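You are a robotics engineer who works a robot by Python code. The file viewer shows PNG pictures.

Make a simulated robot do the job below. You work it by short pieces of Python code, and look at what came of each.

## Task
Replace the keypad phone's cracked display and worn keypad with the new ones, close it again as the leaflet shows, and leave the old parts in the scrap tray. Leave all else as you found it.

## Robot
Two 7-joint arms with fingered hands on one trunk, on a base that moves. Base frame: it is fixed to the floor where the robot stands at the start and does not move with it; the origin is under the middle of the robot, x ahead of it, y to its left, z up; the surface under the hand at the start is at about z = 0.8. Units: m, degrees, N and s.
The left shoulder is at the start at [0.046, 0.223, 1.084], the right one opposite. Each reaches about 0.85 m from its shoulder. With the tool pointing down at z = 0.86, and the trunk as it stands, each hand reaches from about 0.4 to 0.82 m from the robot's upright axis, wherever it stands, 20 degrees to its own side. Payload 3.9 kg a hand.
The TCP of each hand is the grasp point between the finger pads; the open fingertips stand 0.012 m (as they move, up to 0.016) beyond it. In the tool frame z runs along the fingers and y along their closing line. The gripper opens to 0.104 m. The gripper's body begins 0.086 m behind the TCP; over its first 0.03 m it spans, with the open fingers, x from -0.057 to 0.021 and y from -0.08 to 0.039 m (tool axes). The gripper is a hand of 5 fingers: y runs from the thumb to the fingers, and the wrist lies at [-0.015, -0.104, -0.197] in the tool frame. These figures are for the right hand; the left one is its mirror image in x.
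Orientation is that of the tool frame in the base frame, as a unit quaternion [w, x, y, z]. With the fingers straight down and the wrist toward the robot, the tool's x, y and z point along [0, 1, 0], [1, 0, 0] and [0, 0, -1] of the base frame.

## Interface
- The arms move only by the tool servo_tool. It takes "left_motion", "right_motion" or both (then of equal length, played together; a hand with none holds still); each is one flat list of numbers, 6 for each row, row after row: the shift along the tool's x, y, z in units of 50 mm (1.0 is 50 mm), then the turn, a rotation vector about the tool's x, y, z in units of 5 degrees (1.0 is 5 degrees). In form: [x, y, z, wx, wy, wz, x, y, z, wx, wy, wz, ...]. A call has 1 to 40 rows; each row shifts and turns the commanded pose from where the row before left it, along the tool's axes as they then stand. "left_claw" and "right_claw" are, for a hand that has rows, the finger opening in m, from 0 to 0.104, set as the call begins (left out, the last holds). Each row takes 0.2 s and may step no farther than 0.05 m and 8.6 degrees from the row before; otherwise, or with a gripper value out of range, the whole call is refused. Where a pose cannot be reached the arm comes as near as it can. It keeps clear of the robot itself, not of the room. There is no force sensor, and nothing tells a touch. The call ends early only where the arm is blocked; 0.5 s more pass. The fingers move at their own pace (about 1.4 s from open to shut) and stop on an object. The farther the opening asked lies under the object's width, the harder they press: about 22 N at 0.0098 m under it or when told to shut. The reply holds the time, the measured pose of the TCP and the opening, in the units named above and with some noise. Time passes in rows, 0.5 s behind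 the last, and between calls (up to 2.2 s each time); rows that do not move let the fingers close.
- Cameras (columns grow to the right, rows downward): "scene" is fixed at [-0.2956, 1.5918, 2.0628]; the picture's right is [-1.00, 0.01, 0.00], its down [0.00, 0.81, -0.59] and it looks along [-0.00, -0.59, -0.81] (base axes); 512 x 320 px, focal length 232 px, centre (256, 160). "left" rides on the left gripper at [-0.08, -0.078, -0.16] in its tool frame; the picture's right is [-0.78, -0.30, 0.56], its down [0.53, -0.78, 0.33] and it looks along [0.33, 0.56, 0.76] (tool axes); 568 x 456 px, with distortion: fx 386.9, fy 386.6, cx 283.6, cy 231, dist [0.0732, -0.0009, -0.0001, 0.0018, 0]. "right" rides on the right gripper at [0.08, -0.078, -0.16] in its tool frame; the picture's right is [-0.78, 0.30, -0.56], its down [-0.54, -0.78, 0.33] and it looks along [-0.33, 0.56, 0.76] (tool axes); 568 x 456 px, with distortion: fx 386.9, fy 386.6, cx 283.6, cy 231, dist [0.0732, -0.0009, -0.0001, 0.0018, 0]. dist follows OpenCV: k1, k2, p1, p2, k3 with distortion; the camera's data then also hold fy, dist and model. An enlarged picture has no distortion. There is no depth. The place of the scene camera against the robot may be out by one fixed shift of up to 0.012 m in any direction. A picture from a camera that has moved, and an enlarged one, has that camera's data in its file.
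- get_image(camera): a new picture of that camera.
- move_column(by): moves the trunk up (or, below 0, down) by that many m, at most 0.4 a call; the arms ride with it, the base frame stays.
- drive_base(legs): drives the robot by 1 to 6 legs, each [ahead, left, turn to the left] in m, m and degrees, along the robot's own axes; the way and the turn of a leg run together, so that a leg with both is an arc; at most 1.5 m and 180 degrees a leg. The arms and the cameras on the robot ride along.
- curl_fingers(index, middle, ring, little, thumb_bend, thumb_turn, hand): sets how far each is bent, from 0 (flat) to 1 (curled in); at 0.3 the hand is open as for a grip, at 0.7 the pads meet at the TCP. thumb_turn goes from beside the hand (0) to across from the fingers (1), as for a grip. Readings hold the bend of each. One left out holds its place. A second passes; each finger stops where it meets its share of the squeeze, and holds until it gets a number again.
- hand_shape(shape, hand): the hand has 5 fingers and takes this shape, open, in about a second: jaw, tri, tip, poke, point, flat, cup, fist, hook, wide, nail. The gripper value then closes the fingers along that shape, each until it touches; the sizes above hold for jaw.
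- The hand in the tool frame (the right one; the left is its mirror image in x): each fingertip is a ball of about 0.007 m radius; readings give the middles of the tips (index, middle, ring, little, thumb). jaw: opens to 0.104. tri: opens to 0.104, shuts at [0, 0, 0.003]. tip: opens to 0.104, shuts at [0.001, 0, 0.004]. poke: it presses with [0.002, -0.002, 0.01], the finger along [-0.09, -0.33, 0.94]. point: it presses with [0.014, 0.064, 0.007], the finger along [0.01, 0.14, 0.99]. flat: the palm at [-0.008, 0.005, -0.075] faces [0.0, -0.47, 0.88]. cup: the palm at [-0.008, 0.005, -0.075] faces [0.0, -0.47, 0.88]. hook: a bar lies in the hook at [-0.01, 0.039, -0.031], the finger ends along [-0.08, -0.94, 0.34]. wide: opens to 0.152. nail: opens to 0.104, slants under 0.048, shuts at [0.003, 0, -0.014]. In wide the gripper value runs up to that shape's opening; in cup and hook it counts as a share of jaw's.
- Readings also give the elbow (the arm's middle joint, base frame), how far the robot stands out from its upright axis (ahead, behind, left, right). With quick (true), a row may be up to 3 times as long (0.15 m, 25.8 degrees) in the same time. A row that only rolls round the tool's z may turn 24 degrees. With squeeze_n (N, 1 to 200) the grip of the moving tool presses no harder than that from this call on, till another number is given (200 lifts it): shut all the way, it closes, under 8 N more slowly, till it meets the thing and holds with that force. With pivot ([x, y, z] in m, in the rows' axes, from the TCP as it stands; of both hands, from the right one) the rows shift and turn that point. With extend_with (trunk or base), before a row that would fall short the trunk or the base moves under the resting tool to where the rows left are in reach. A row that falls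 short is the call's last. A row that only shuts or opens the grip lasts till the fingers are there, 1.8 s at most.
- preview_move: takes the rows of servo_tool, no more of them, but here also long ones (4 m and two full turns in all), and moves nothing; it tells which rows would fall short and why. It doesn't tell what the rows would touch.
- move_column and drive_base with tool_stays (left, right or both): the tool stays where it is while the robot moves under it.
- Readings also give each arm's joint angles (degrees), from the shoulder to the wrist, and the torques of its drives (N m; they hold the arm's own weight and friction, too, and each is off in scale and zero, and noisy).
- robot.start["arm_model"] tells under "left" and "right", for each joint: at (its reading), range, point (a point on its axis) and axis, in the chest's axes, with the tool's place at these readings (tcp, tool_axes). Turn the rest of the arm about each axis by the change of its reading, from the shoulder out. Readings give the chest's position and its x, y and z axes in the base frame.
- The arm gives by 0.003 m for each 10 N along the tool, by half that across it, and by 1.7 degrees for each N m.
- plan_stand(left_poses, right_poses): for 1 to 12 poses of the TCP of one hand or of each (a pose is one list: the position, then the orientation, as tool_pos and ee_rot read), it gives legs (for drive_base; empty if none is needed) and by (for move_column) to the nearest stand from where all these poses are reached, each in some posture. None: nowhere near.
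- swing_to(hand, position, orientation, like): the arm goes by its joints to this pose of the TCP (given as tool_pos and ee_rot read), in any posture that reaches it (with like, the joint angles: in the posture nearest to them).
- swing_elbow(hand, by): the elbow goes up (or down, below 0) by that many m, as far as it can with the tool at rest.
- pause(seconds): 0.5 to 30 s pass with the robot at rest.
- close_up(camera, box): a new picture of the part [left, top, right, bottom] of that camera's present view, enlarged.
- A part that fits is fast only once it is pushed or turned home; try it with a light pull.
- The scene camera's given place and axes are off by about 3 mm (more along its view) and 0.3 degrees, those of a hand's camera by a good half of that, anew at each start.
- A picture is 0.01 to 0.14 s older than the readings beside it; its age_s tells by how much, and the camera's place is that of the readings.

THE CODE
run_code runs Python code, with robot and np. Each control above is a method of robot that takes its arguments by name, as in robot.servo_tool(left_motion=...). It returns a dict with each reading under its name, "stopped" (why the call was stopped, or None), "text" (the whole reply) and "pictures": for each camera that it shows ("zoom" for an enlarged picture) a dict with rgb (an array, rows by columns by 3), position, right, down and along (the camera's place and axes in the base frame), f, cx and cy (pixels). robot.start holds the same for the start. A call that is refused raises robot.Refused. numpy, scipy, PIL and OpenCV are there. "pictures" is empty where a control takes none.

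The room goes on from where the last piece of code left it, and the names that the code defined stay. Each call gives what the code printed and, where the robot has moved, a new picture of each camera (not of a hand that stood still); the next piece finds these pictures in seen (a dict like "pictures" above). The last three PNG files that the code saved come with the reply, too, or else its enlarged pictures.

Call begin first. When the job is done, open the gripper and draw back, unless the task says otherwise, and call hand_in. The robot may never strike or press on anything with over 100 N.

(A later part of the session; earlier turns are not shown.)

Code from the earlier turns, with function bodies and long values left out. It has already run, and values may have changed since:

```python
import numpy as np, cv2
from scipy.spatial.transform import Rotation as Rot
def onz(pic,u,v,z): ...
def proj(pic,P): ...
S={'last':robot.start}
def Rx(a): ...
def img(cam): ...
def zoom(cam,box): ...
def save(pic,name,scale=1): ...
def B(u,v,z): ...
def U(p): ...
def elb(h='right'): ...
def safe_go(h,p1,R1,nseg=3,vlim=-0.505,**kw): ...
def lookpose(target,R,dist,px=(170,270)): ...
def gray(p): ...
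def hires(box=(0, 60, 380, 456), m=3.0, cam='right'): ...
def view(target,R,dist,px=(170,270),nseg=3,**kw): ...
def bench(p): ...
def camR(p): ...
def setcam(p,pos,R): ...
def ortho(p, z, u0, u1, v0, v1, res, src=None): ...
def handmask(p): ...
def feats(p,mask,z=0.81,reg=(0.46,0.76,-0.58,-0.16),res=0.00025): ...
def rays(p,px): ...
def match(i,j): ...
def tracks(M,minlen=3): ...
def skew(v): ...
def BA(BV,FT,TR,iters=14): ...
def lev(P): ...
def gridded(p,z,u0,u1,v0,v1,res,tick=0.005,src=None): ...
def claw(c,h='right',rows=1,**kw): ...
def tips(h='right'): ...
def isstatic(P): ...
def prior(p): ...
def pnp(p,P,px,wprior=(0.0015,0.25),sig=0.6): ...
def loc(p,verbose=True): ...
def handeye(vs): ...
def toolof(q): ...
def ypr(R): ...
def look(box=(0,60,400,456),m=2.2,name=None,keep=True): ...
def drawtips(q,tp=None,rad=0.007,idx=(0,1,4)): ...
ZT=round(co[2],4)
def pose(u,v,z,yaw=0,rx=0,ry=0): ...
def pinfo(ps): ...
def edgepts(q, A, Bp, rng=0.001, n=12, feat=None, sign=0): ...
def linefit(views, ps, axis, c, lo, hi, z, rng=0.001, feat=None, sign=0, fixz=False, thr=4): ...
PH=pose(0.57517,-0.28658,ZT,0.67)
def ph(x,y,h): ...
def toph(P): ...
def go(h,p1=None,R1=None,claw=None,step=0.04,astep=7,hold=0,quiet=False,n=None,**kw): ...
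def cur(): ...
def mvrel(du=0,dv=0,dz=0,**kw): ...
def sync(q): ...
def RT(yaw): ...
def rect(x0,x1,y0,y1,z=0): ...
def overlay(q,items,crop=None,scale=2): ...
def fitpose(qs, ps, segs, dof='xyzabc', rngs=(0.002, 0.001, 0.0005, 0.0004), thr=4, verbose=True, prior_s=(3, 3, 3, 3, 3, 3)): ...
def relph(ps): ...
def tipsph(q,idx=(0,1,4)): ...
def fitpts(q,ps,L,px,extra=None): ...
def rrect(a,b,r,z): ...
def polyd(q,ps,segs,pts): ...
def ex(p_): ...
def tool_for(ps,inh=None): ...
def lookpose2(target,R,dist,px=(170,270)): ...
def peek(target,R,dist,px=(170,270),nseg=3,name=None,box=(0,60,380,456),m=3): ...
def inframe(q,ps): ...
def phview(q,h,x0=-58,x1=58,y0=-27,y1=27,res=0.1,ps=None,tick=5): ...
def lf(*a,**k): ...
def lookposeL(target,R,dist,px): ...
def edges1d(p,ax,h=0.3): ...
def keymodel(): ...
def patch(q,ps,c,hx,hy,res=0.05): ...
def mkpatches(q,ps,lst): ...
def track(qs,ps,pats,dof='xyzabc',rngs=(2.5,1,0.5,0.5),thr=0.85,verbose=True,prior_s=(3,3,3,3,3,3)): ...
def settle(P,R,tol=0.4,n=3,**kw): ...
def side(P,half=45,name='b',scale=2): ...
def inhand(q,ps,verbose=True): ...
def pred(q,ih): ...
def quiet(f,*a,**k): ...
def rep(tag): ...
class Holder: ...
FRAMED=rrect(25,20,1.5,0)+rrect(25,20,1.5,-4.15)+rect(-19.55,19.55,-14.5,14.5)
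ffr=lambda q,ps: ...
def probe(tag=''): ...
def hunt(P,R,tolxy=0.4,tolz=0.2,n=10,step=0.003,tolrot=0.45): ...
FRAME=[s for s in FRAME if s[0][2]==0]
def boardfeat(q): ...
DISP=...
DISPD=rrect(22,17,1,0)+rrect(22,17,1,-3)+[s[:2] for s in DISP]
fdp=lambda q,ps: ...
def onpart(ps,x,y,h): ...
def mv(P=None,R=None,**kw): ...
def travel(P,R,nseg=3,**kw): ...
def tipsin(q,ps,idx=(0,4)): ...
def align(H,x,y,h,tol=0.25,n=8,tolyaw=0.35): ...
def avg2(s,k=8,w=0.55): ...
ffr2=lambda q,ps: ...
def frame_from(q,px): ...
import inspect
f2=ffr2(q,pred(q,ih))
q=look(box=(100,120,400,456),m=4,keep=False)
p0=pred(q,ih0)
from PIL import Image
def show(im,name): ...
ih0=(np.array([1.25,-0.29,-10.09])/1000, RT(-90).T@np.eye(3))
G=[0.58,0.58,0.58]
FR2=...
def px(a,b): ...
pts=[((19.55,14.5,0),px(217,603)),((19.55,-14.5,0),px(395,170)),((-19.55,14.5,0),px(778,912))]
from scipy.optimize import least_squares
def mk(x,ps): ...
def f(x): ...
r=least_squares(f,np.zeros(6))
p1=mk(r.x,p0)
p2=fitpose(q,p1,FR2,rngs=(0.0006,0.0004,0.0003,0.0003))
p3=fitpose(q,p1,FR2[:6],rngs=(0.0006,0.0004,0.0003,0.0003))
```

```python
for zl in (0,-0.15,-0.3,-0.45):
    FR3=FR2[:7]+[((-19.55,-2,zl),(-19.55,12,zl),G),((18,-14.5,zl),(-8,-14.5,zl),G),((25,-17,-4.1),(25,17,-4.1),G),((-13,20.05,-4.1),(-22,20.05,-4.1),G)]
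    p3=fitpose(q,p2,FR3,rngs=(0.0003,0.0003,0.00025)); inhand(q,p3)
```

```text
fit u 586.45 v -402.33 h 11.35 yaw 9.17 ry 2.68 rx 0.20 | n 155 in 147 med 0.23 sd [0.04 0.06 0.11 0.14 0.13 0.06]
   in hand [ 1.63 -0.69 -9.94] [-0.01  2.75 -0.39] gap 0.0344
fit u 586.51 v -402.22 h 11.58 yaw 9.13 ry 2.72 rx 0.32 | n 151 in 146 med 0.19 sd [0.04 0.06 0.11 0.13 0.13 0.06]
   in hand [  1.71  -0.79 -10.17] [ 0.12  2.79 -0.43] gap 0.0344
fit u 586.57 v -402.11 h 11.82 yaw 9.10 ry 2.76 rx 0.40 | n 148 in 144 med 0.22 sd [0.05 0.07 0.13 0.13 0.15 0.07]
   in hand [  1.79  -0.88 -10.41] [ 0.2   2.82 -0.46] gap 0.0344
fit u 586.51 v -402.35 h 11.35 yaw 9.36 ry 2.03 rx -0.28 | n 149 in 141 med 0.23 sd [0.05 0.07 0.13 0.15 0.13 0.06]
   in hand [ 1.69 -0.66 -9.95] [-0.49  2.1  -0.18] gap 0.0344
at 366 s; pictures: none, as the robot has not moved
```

```python
zl=-0.2
FR3=FR2[:7]+[((-19.55,-2,zl),(-19.55,12,zl),G),((18,-14.5,zl),(-8,-14.5,zl),G),((25,-17,-4.1),(25,17,-4.1),G),((-13,20.05,-4.1),(-22,20.05,-4.1),G)]
ff3=lambda q,ps:fitpose(q,ps,FR3,rngs=(0.0008,0.0005,0.0003,0.00025))
p3=ff3(q,p2); ih=inhand(q,p3)
mvrel(dz=27,step=0.007)
P,R=tool_for((ph(26.08,-0.03,37),PH[1]),ih)
mv(P,R,step=0.02,astep=2,hold=1)
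H=Holder(ff3,ih); H.see('over'); print(S['last']['clock'])
q=H.q
c=proj(q,H.ps[0][None])[0].astype(int)
show(overlay(q,[(H.ps,FRAMED,(255,0,0))],crop=(c[0]-200,c[1]-200,c[0]+200,c[1]+200),scale=2.5),'a')
z=side(H.ps[0],half=60)
```

```text
fit u 586.34 v -402.62 h 10.77 yaw 9.40 ry 2.14 rx -0.42 | n 150 in 148 med 0.20 sd [0.04 0.07 0.12 0.13 0.12 0.06]
   in hand [ 1.47 -0.42 -9.36] [-0.63  2.21 -0.14] gap 0.0344
over part x 25.27 y -0.57 h 34.57 yaw 0.45 ry -0.22 rx -0.24 | tool [24.37 -0.28 26.74] inh [ 1.17  0.15 -7.8 ] [-1.3   1.76 -0.01] n 70 12 gap 0.034
368.8
at 369 s; pictures: scene, right, a.png, b.png
```

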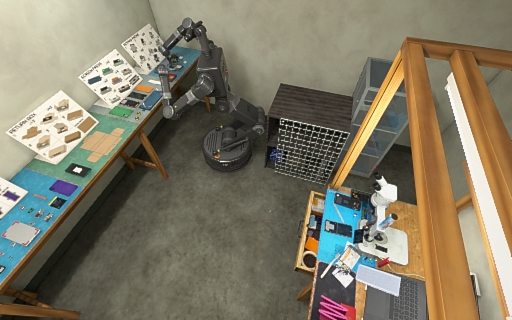

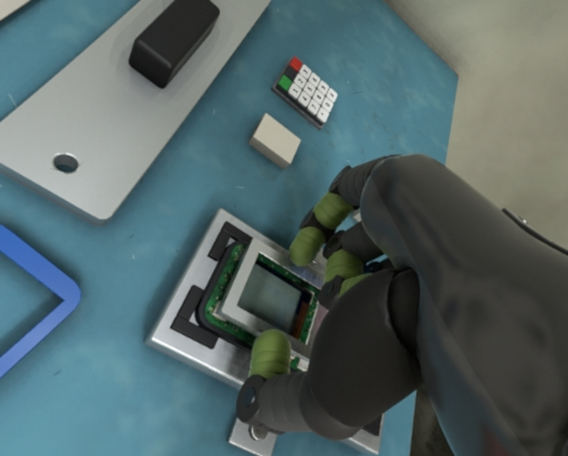

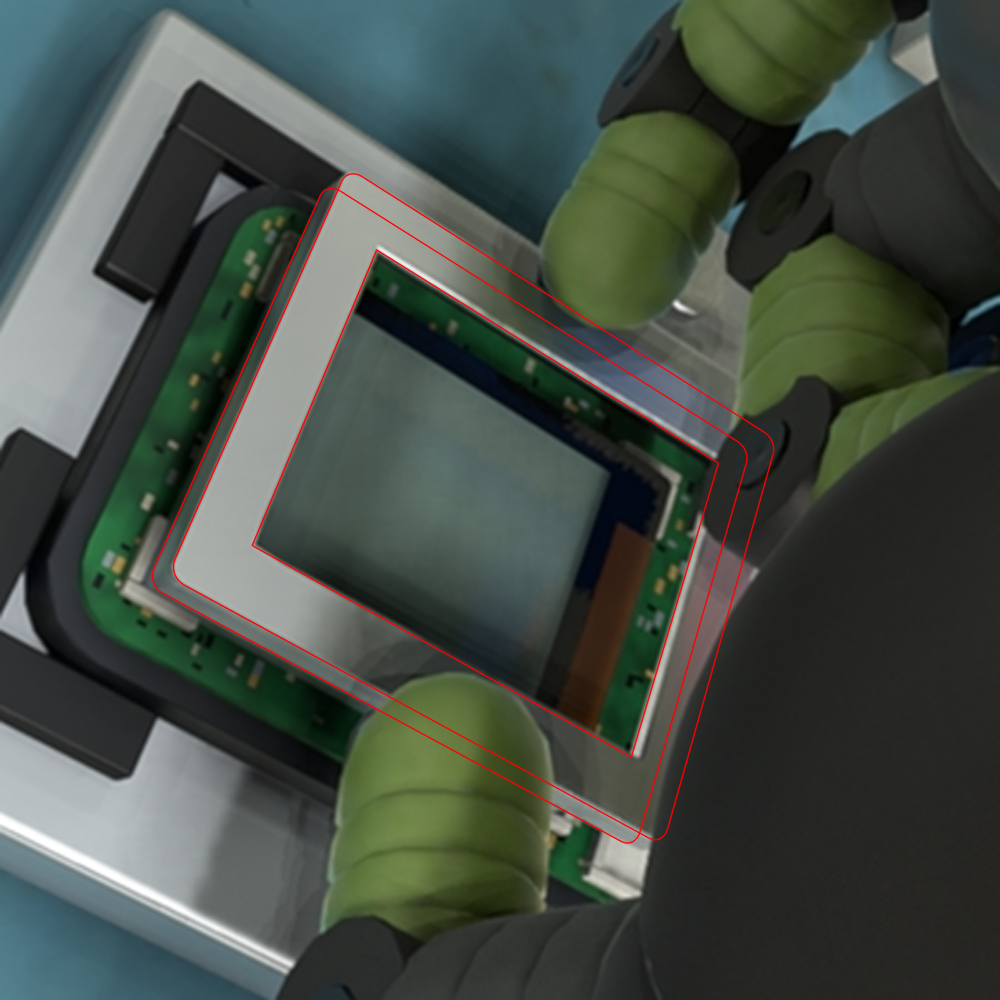

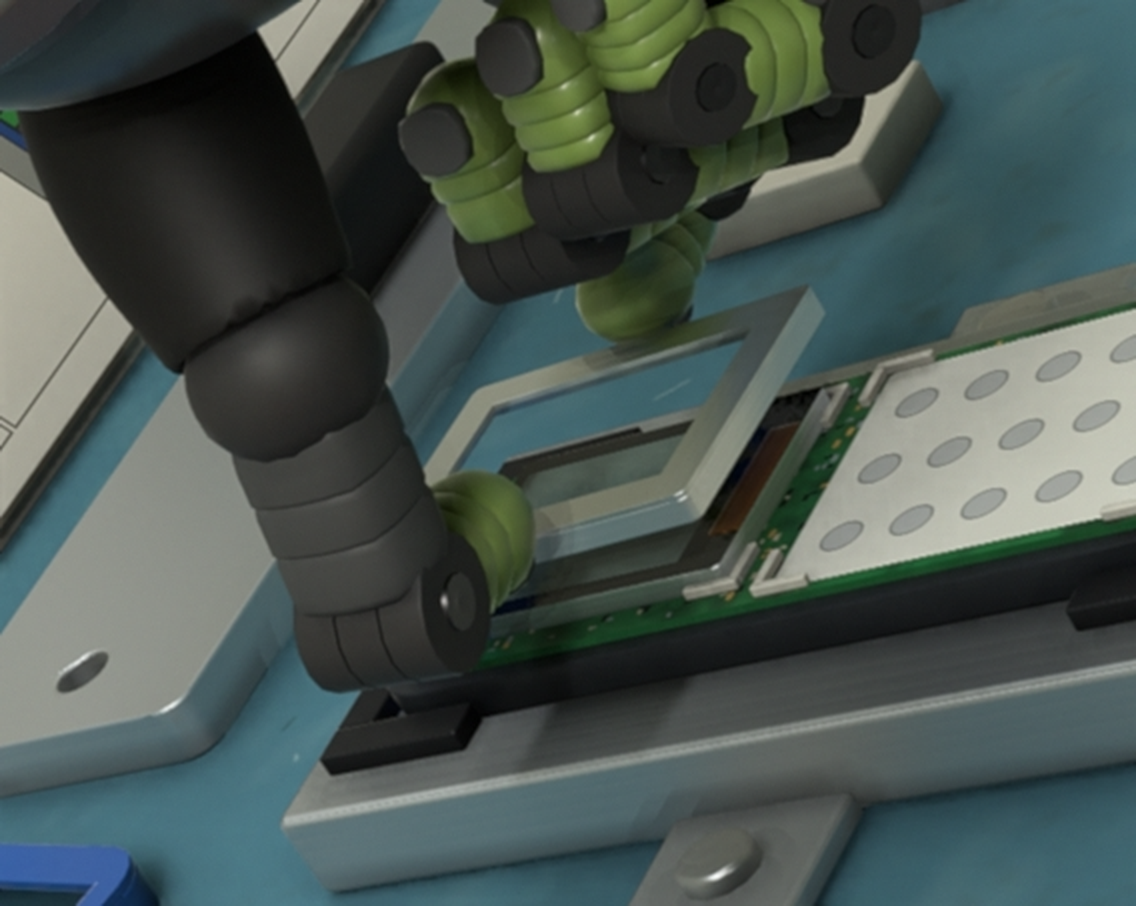

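```python
print(DISP); print(DISPD[-8:])
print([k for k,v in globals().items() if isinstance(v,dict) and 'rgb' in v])
dp=(ph(26.2,0.35,24.45),PH[1])
pf=pred(H.q,(np.array([1.9,-1.05,-10.75])/1000,H.ih[1]))
show(overlay(z,[(dp,DISPD,(255,255,0)),(pf,FRAMED,(255,0,0))],crop=(170,110,470,350),scale=4),'b')
```

```text
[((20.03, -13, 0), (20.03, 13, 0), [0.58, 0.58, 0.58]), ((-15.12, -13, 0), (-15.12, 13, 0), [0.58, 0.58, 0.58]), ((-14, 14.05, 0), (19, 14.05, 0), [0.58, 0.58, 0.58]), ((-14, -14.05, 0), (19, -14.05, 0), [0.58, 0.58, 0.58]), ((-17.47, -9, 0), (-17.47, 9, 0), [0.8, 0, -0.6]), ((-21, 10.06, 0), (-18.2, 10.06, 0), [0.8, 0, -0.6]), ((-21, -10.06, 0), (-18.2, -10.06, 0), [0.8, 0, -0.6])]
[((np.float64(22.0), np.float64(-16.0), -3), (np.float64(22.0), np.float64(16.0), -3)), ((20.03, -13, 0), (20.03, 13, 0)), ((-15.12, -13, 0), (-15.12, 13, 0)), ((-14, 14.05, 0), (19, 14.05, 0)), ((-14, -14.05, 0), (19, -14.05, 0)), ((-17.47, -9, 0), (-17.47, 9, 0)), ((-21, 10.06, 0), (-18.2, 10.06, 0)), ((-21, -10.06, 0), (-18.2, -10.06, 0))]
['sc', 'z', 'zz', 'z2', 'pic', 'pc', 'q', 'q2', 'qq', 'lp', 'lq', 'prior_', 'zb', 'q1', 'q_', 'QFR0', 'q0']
at 369 s; pictures: b.png
```

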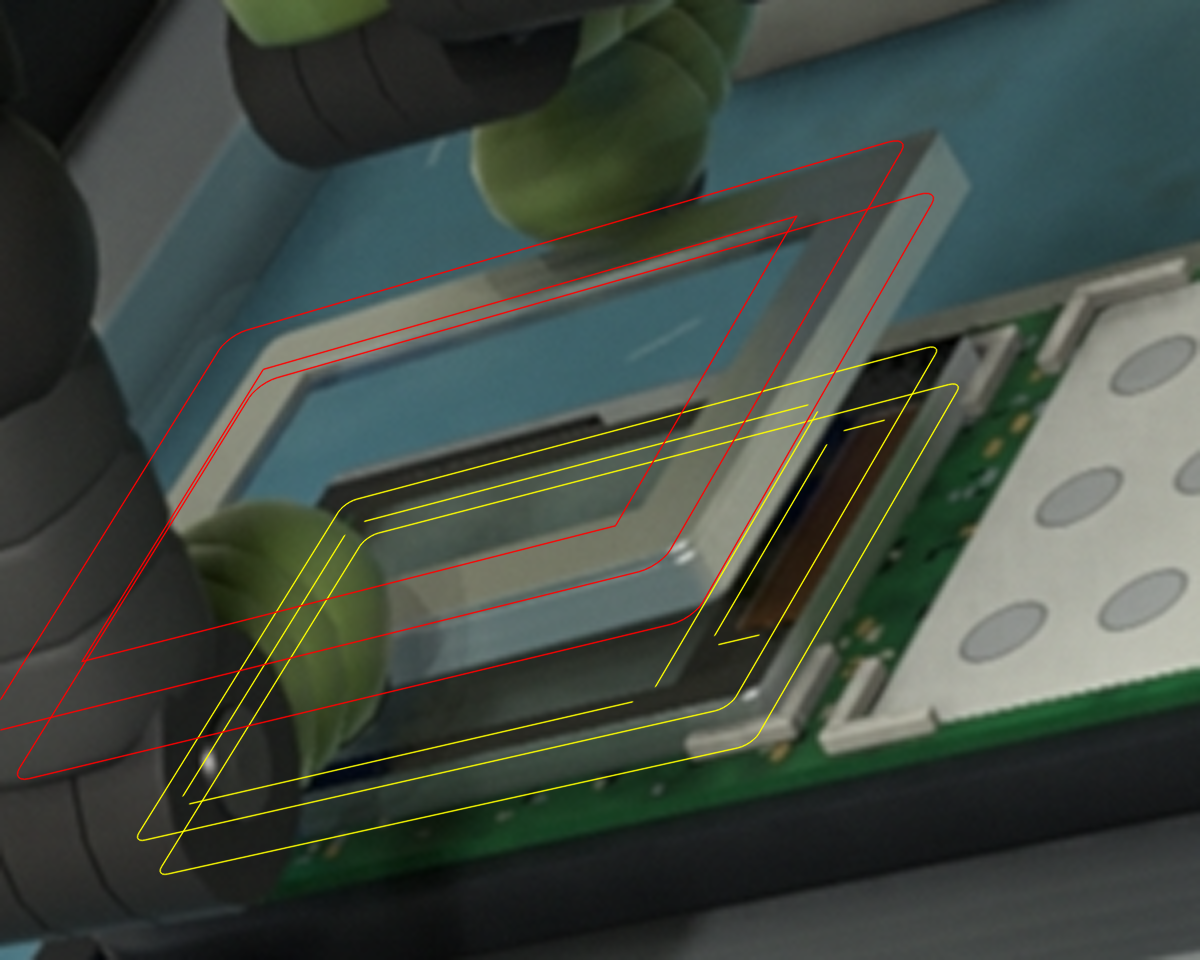

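```python
def fit2(items,ps,dof='xyzabc',rngs=(0.0008,0.0005,0.0004),thr=3,verbose=True,prior_s=(3,3,3,3,3,3),w=None):
    idx=['xyzabc'.index(c) for c in dof]; x=np.zeros(len(idx))
    def mk(x):
        d=np.zeros(6); d[idx]=x; return ps[0]+d[:3]/1000,Rot.from_rotvec(np.radians(d[3:])).as_matrix()@ps[1]
    for rng in rngs:
        p_=mk(x); obs=[]
        for q,segs in items:
            for s in segs:
                A,Bp=np.array(s[:2],float)/1000@p_[1].T+p_[0]; n=max(4,int(np.linalg.norm(A-Bp)/0.0012))
                e,b,nn,ts=edgepts(q,A,Bp,rng,n,feat=s[2] if len(s)>2 else None,sign=s[3] if len(s)>3 else 0)
                a,bb=np.array(s[:2],float)/1000; k=b>thr
                if k.sum()>1: obs.append((q,e[k],nn,a+ts[k,None]*(bb-a)))
        def f(x):
            p_=mk(x); return np.concatenate([(proj(q,L@p_[1].T+p_[0])-e)@nn*(1160/q['f']) for q,e,nn,L in obs]+[0.3*x/np.array(prior_s)[idx]])
        r=least_squares(f,x,loss='cauchy',f_scale=max(0.5,rng*1000)); x=r.x
    res=r.fun[:-len(idx)]; out=mk(x)
    if verbose:
        J=r.jac; sd=np.sqrt(np.diag(np.linalg.inv(J.T@J)))*0.5
        print('fit',pinfo(out),'| n',len(res),'in',int((np.abs(res)<1).sum()),'med %.2f'%np.median(np.abs(res)),'sd',sd.round(2))
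    return out
DL=[((-17.47,-9,0),(-17.47,9,0),[0.8,0,-0.6]),((-21,10.06,0),(-18.2,10.06,0),[0.8,0,-0.6]),((-21,-10.06,0),(-18.2,-10.06,0),[0.8,0,-0.6]),
    ((-14,14.05,0),(8,14.05,0),G),((-19,17,0),(8,17,0),G),((-22,-14,0),(-22,14,0),G),((3,-17,0),(19,-17,0),G),((22,-15,0),(22,-13,0),G)]
d=(z['right']*25-z['down']*12)/4/z['f']*np.dot(dp[0]-z['position'],z['along']); print(d*1000, z['f'])
d2=fit2([(z,DL)],(dp[0]+d,dp[1]),dof='xyz',prior_s=(1,)*6)
LSH=dp[0]-d2[0]; print(LSH*1000)
zl_=dict(z); zl_['position']=z['position']+LSH
FL=[((-22,-20.05,0),(-14,-20.05,0),None),((8,-20.05,0),(22,-20.05,0),None),((25,-17,0),(25,-4,0),None),((-19.55,-12,0),(-19.55,10,0),None),((-18,14.5,0),(-5,14.5,0),None),
    ((-25,-17,-4.1),(-25,17,-4.1),None),((-22,20.05,-4.1),(-6,20.05,-4.1),None),((-25,-17,0),(-25,17,0),None)]
pj=fit2([(H.q,FR3),(zl_,FL)],pf); inhand(H.q,pj); relph(pj)
show(overlay(zl_,[(dp,DISPD,(255,255,0)),(pj,FRAMED,(255,0,0))],crop=(170,110,470,350),scale=4),'b')
```

```text
[-0.88821925 -1.45372237 -0.50318372] 1836.5
fit u 599.86 v -286.75 h 24.60 yaw 0.67 ry 0.00 rx 0.00 | n 100 in 100 med 0.11 sd [0.81 1.03 0.69]
[ 1.50351687  0.83072836 -0.15372052]
fit u 600.94 v -286.03 h 36.67 yaw 0.74 ry 1.29 rx 1.03 | n 278 in 249 med 0.26 sd [0.02 0.03 0.03 0.09 0.09 0.06]
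   in hand [ 1.75 -0.7  -9.87] [-0.04  3.27 -0.44] gap 0.034
   in phone frame: x 25.77 y 0.25 h 36.67 yaw 0.07 ry 1.29 rx 1.03
at 369 s; pictures: b.png
```

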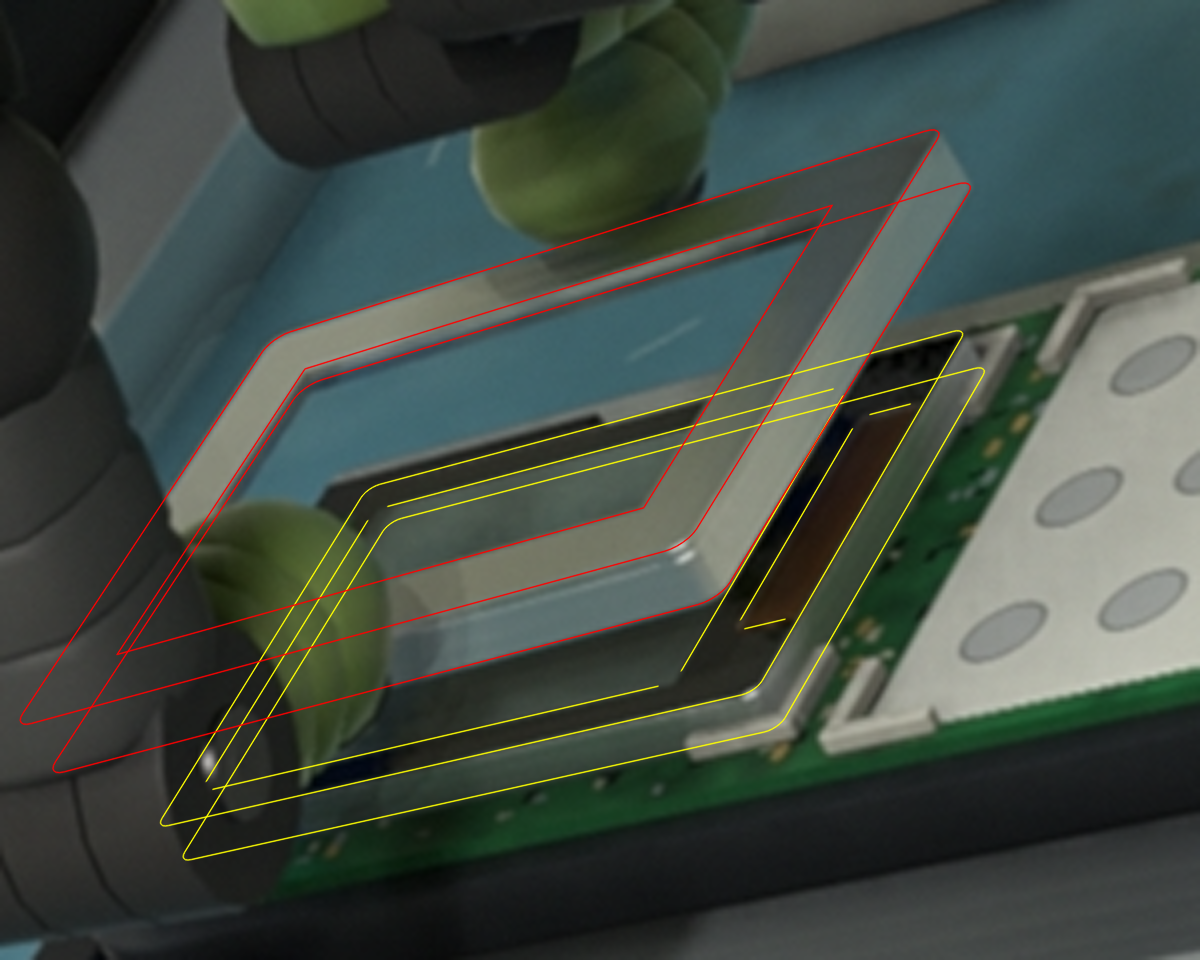

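```python
LREF=dict(zl_)
LPTS=[onz(LREF,np.array(p_,float),ZT+0.02145) for p_ in ((490,210),(500,240),(470,250))]
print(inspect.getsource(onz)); 
def lreg(zz,ref=None,pts=None,half=28):
    ref=ref or LREF; pts=pts if pts is not None else LPTS
    ds=[]
    for P in pts:
        P=np.array(P).reshape(3); a=proj(ref,P[None])[0]; b=proj(zz,P[None])[0]
        s=zz['f']/ref['f']
        g0=cv2.cvtColor(np.ascontiguousarray(ref['rgb']),cv2.COLOR_RGB2GRAY).astype(np.float32); g1=cv2.cvtColor(np.ascontiguousarray(zz['rgb']),cv2.COLOR_RGB2GRAY).astype(np.float32)
        t=cv2.getRectSubPix(g0,(2*half+1,2*half+1),tuple(a)); R_=22
        w=cv2.getRectSubPix(g1,(2*(half+R_)+1,)*2,tuple(b))
        m=cv2.matchTemplate(w,t,cv2.TM_CCOEFF_NORMED); iy,ix=np.unravel_index(m.argmax(),m.shape)
        if not(0<ix<2*R_ and 0<iy<2*R_) or m.max()<0.8: continue
        dx=ix-R_+0.5*(m[iy,ix-1]-m[iy,ix+1])/(m[iy,ix-1]-2*m[iy,ix]+m[iy,ix+1]); dy=iy-R_+0.5*(m[iy-1,ix]-m[iy+1,ix])/(m[iy-1,ix]-2*m[iy,ix]+m[iy+1,ix])
        ds.append(-(zz['right']*dx+zz['down']*dy)/zz['f']*np.dot(P-zz['position'],zz['along']))
    if not ds: print('lreg failed'); return zz
    out=dict(zz); out['position']=zz['position']+np.median(ds,0); out['nreg']=len(ds); out['sh']=np.median(ds,0)*1000; return out
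def lview(P=None):
    zz=side(ph(20,0,28) if P is None else P,half=60,name=None); zz['position']=zz['position']+LSH
    return lreg(zz)
def ff4(q,ps):
    S['lz']=lview(); return fit2([(q,FR3),(S['lz'],FL)],ps)
H.fn=ff4; H.ih=inhand(H.q,pj)
H.see('again'); print(S['lz']['sh'],S['lz']['nreg'])
H.to(26.08,-0.03,31.5); H.see('31.5'); print(S['lz']['sh'])
H.to(26.08,-0.03,29.0); H.see('29');
def shw(H,seg,n=200):
    c=proj(H.q,H.ps[0][None])[0].astype(int)
    show(overlay(H.q,[(H.ps,seg,(255,0,0))],crop=(max(0,c[0]-n),max(0,c[1]-n),c[0]+n,c[1]+n),scale=2.5),'a')
    c=proj(S['lz'],H.ps[0][None])[0].astype(int)
    show(overlay(S['lz'],[(H.ps,seg,(255,0,0))],crop=(max(0,c[0]-150),max(0,c[1]-120),c[0]+170,c[1]+120),scale=3.5),'b')
shw(H,FRAMED)
```

```text
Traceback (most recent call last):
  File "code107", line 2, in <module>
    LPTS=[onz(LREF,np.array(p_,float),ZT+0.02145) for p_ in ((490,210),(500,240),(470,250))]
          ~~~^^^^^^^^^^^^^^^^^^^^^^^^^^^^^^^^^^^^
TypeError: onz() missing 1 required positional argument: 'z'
at 369 s; pictures: none, as the robot has not moved
```

```python
LPTS=[np.array(onz(LREF,*p_,ZT+0.02145)).reshape(3) for p_ in ((490,210),(500,240),(470,250))]
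print([toph(p_).round(1) for p_ in LPTS])
def lreg(zz,ref=None,pts=None,half=28):
    ref=ref or LREF; pts=pts if pts is not None else LPTS
    ds=[]
    for P in pts:
        P=np.array(P).reshape(3); a=proj(ref,P[None])[0]; b=proj(zz,P[None])[0]
        g0=cv2.cvtColor(np.ascontiguousarray(ref['rgb']),cv2.COLOR_RGB2GRAY).astype(np.float32); g1=cv2.cvtColor(np.ascontiguousarray(zz['rgb']),cv2.COLOR_RGB2GRAY).astype(np.float32)
        t=cv2.getRectSubPix(g0,(2*half+1,2*half+1),tuple(map(float,a))); R_=22
        w=cv2.getRectSubPix(g1,(2*(half+R_)+1,)*2,tuple(map(float,b)))
        m=cv2.matchTemplate(w,t,cv2.TM_CCOEFF_NORMED); iy,ix=np.unravel_index(m.argmax(),m.shape)
        if not(0<ix<2*R_ and 0<iy<2*R_) or m.max()<0.8: continue
        dx=ix-R_+0.5*(m[iy,ix-1]-m[iy,ix+1])/(m[iy,ix-1]-2*m[iy,ix]+m[iy,ix+1]); dy=iy-R_+0.5*(m[iy-1,ix]-m[iy+1,ix])/(m[iy-1,ix]-2*m[iy,ix]+m[iy+1,ix])
        ds.append(-(zz['right']*dx+zz['down']*dy)/zz['f']*np.dot(P-zz['position'],zz['along']))
    if not ds: print('lreg failed'); out=dict(zz); out['nreg']=0; out['sh']=None; return out
    out=dict(zz); out['position']=zz['position']+np.median(ds,0); out['nreg']=len(ds); out['sh']=np.median(ds,0)*1000; return out
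def lview(P=None):
    zz=side(ph(20,0,28) if P is None else P,half=60,name=None); zz['position']=zz['position']+LSH
    return lreg(zz)
def ff4(q,ps):
    S['lz']=lview(); return fit2([(q,FR3),(S['lz'],FL)],ps)
def shw(H,seg,n=200):
    c=proj(H.q,H.ps[0][None])[0].astype(int)
    show(overlay(H.q,[(H.ps,seg,(255,0,0))],crop=(max(0,c[0]-n),max(0,c[1]-n),c[0]+n,c[1]+n),scale=2.5),'a')
    c=proj(S['lz'],H.ps[0][None])[0].astype(int)
    show(overlay(S['lz'],[(H.ps,seg,(255,0,0))],crop=(max(0,c[0]-150),max(0,c[1]-120),c[0]+170,c[1]+120),scale=3.5),'b')
H.fn=ff4; H.ih=inhand(H.q,pj)
H.see('again'); print(S['lz']['sh'],S['lz']['nreg'])
assert S['lz']['nreg']>0 and abs(H.p[2]-36.7)<0.5
H.to(26.08,-0.03,31.5); H.see('31.5'); print(S['lz']['sh'])
shw(H,FRAMED)
```

```text
[array([-19.6,  -4.4,  21.4]), array([-27.1,   8.9,  21.4]), array([-20.2,  10.1,  21.4])]
   in hand [ 1.75 -0.7  -9.87] [-0.04  3.27 -0.44] gap 0.034
again part x 25.82 y 0.27 h 36.65 yaw 0.08 ry 1.30 rx 1.03 | tool [24.41 -0.24 26.74] inh [ 1.74 -0.69 -9.85] [-0.02  3.25 -0.42] n 64 12 gap 0.034
[ 0.00923268 -0.00518978  0.02243202] 3
31.5 part x 26.07 y 0.27 h 31.82 yaw 0.12 ry 0.29 rx -0.12 | tool [24.9 -0.4 22. ] inh [ 1.71 -0.66 -9.74] [-0.15  3.44 -0.4 ] n 60 12 gap 0.034
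[-0.0444354  -0.06512454 -0.03462323]
at 370 s; pictures: scene, right, a.png, b.png
```

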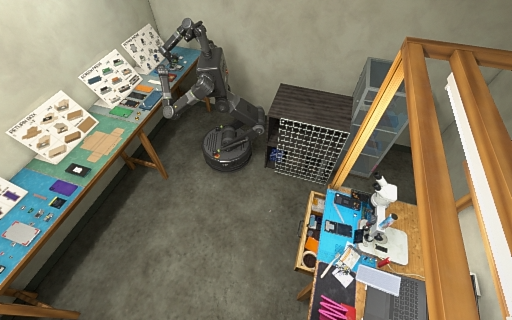

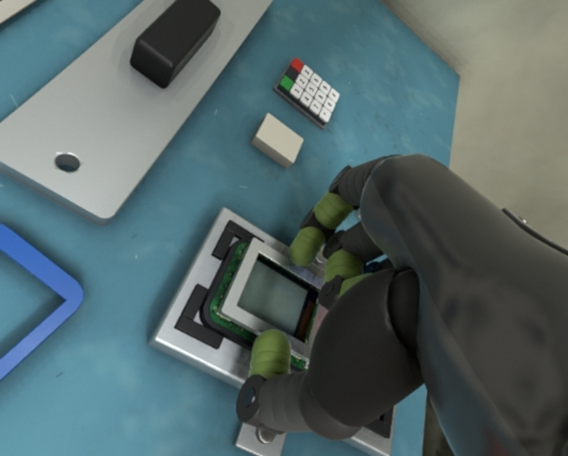

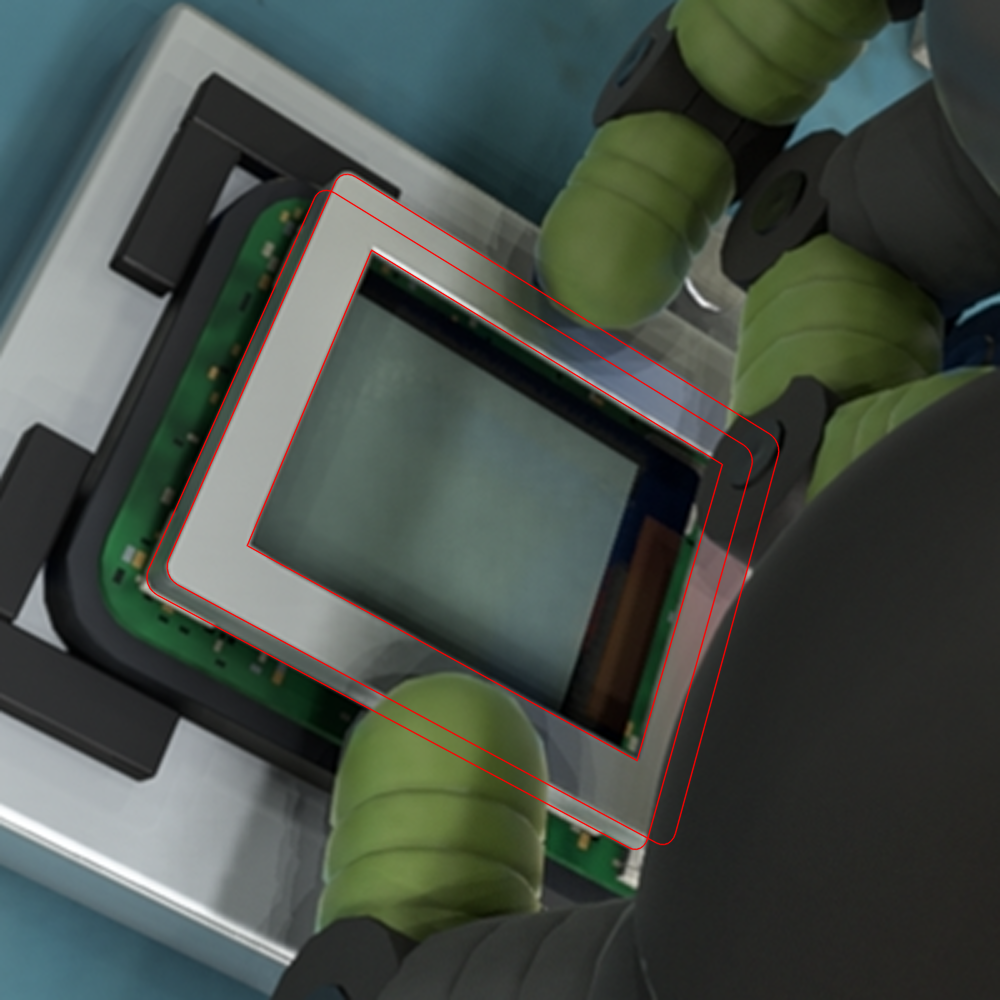

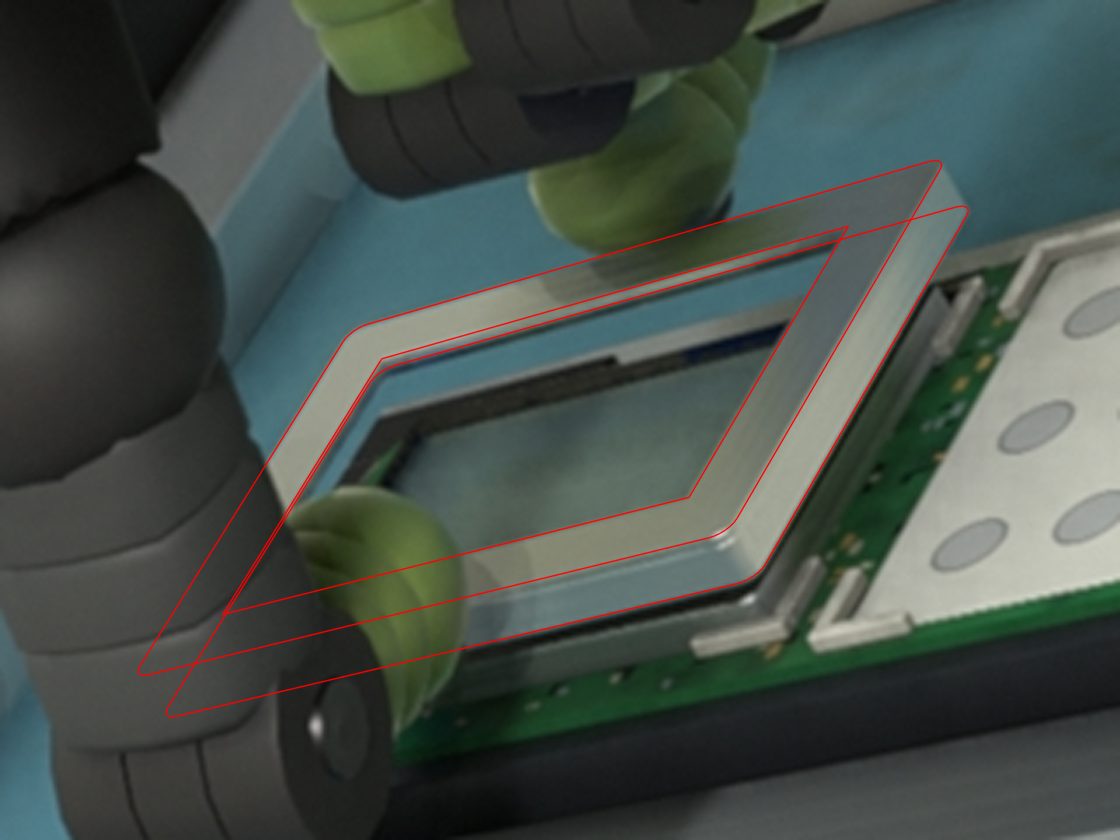

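```python
H.to(26.1,0.0,29.3); H.see('29.3')
H.to(26.1,0.0,27.7); H.see('27.7')
shw(H,FRAMED)
```

```text
29.3 part x 26.10 y 0.29 h 29.30 yaw -0.41 ry -0.04 rx 0.10 | tool [25.   -0.34 19.41] inh [ 1.71 -0.66 -9.8 ] [-0.12  3.56 -0.42] n 71 12 gap 0.034
27.7 part x 26.18 y -0.26 h 28.38 yaw 0.12 ry -0.02 rx -0.35 | tool [25.12 -0.93 18.58] inh [ 1.68 -0.62 -9.71] [-0.16  3.6  -0.39] n 72 12 gap 0.034
at 371 s; pictures: scene, right, a.png, b.png
```

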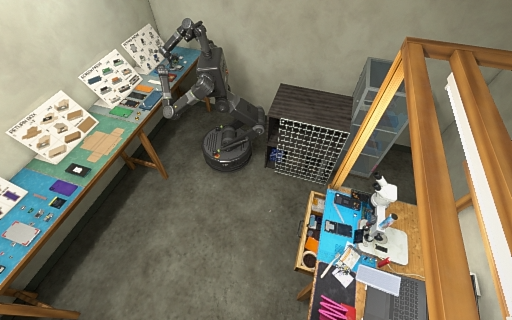

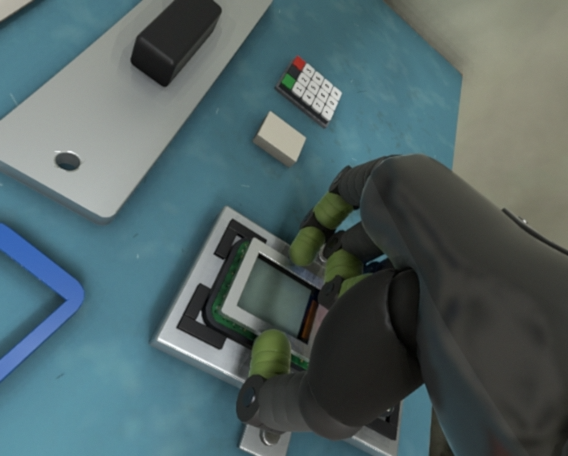

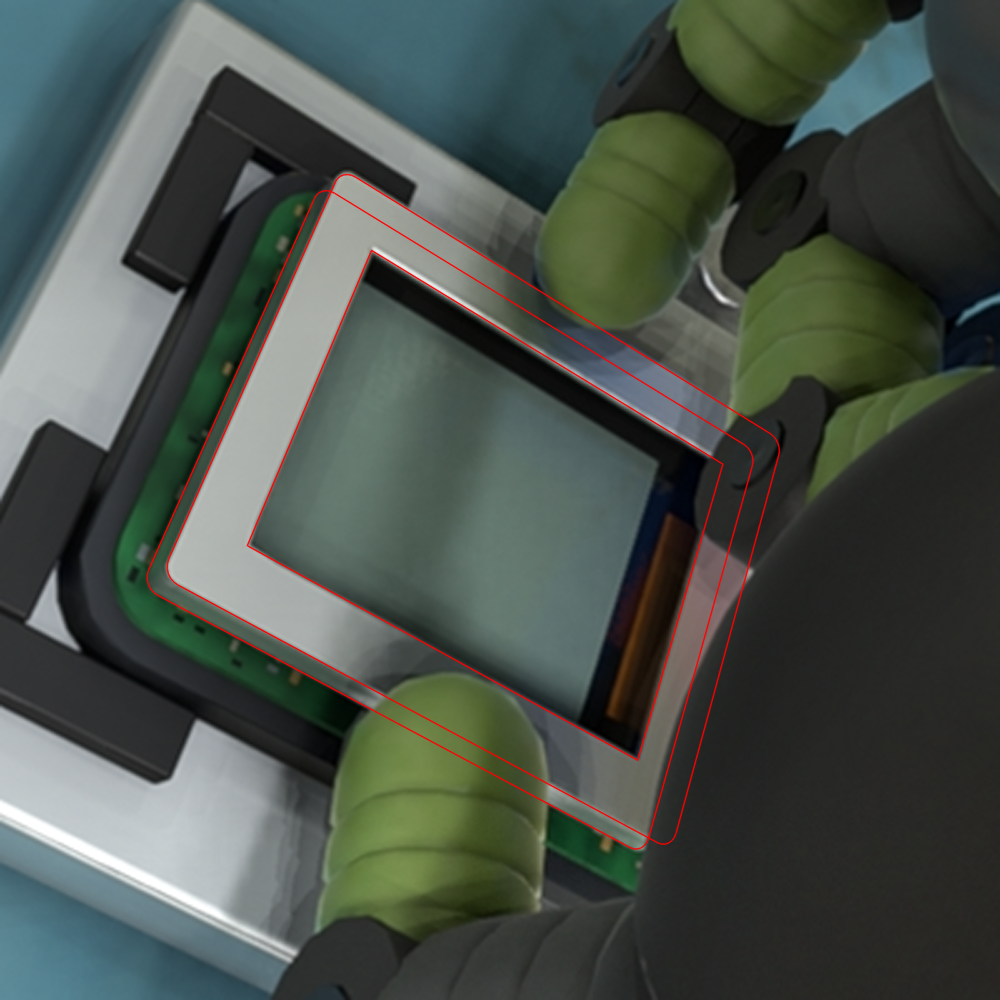

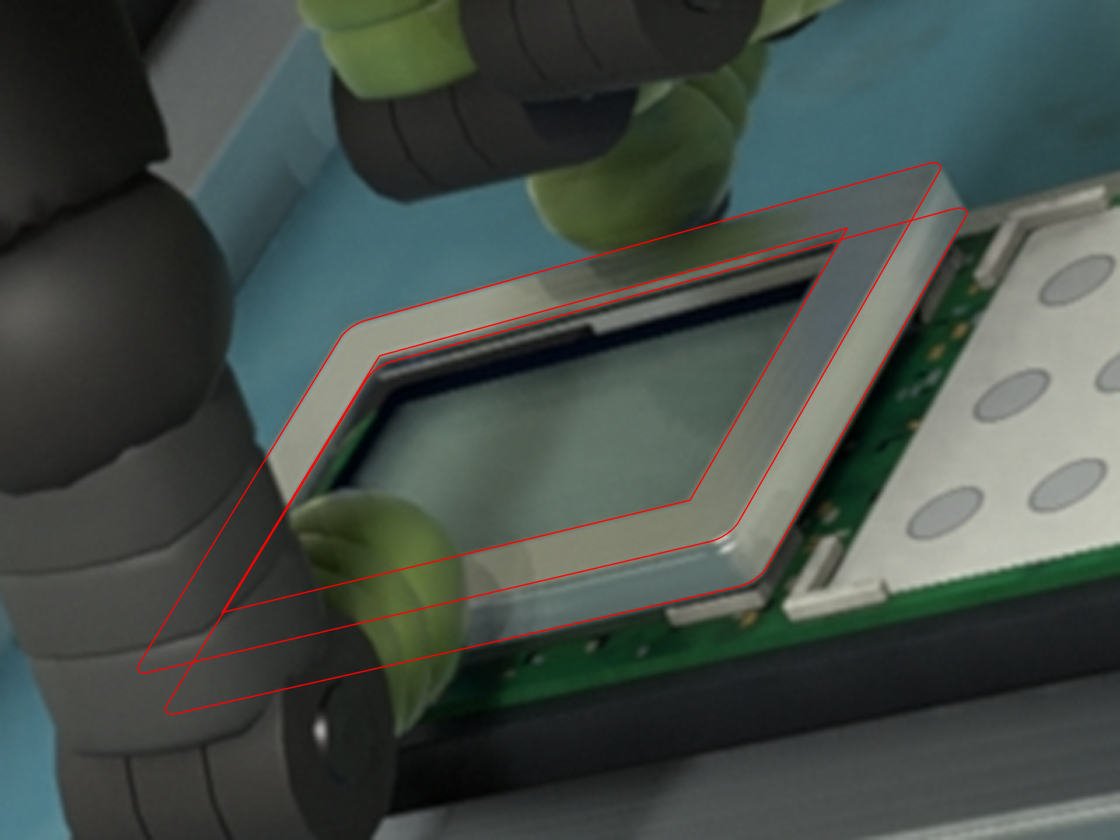

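```python
H.to(26.08,0.0,25.6,step=0.001); H.see('seat')
shw(H,FRAMED)
```

```text
seat part x 26.15 y -0.09 h 25.66 yaw 0.27 ry 0.31 rx -0.11 | tool [25.43 -0.85 15.89] inh [ 1.34 -0.73 -9.71] [ 0.07  3.92 -0.23] n 61 12 gap 0.0339
at 372 s; pictures: scene, a.png, b.png
```

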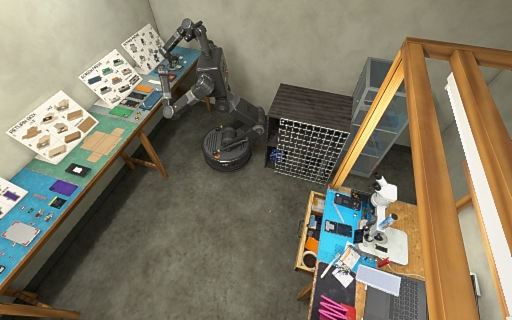

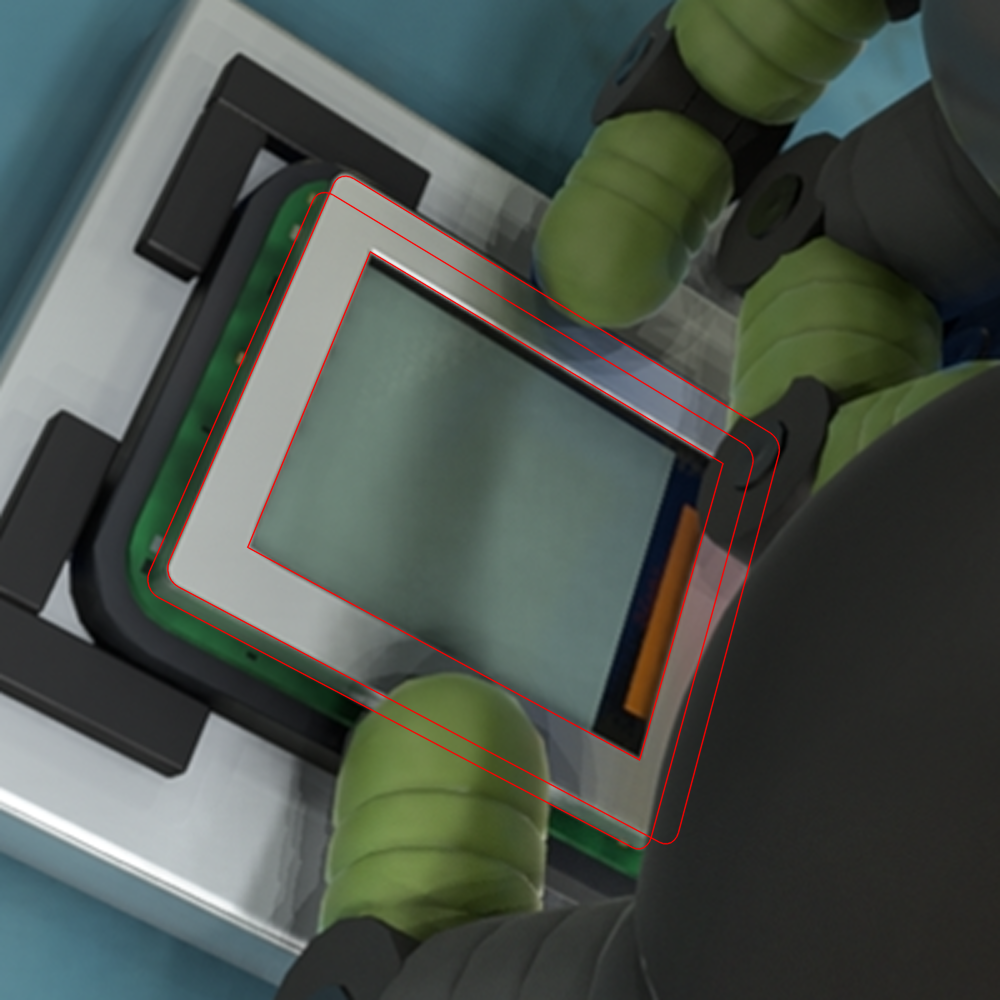

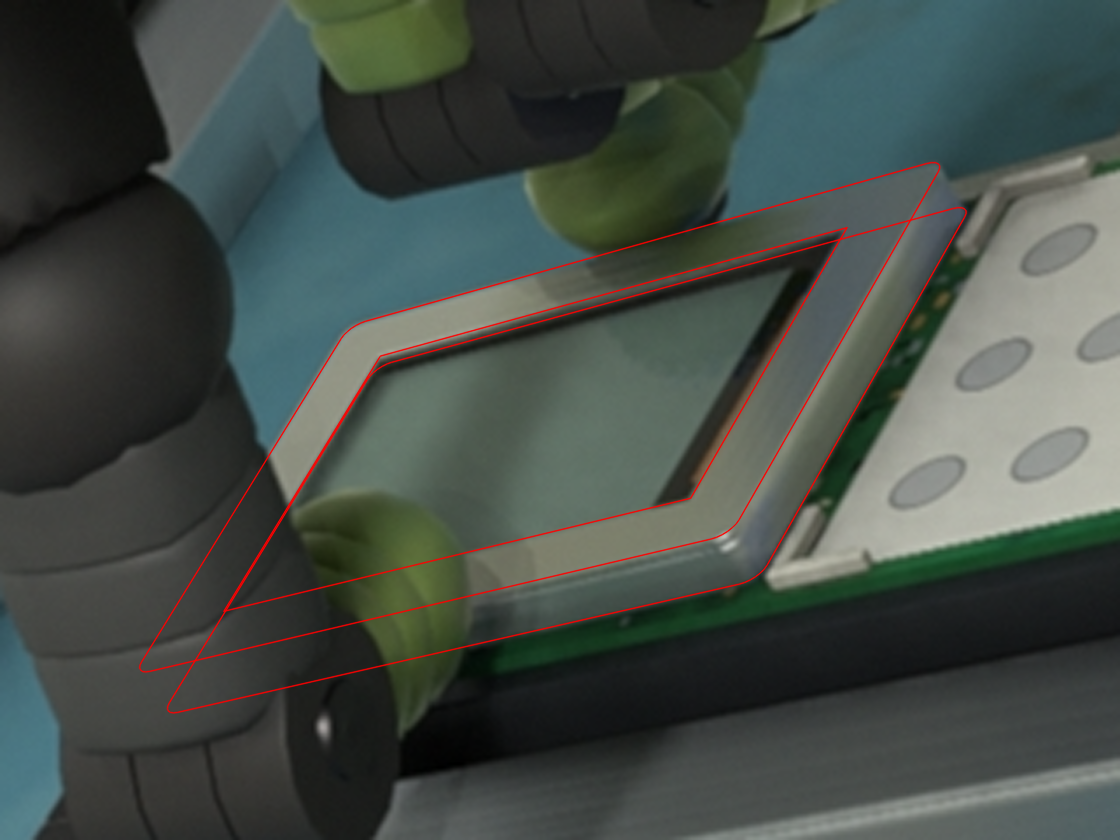

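```python
r=claw(0.046,rows=3); print(r['right_finger_gap'])
H.see('released')
shw(H,FRAMED)
```

```text
0.0463
released part x 25.98 y -0.02 h 25.49 yaw 0.22 ry -0.07 rx 0.07 | tool [25.77 -1.09 14.88] inh [  0.91  -1.02 -10.58] [ 0.37  3.67 -0.34] n 56 12 gap 0.0463
at 374 s; pictures: scene, right, a.png, b.png
```

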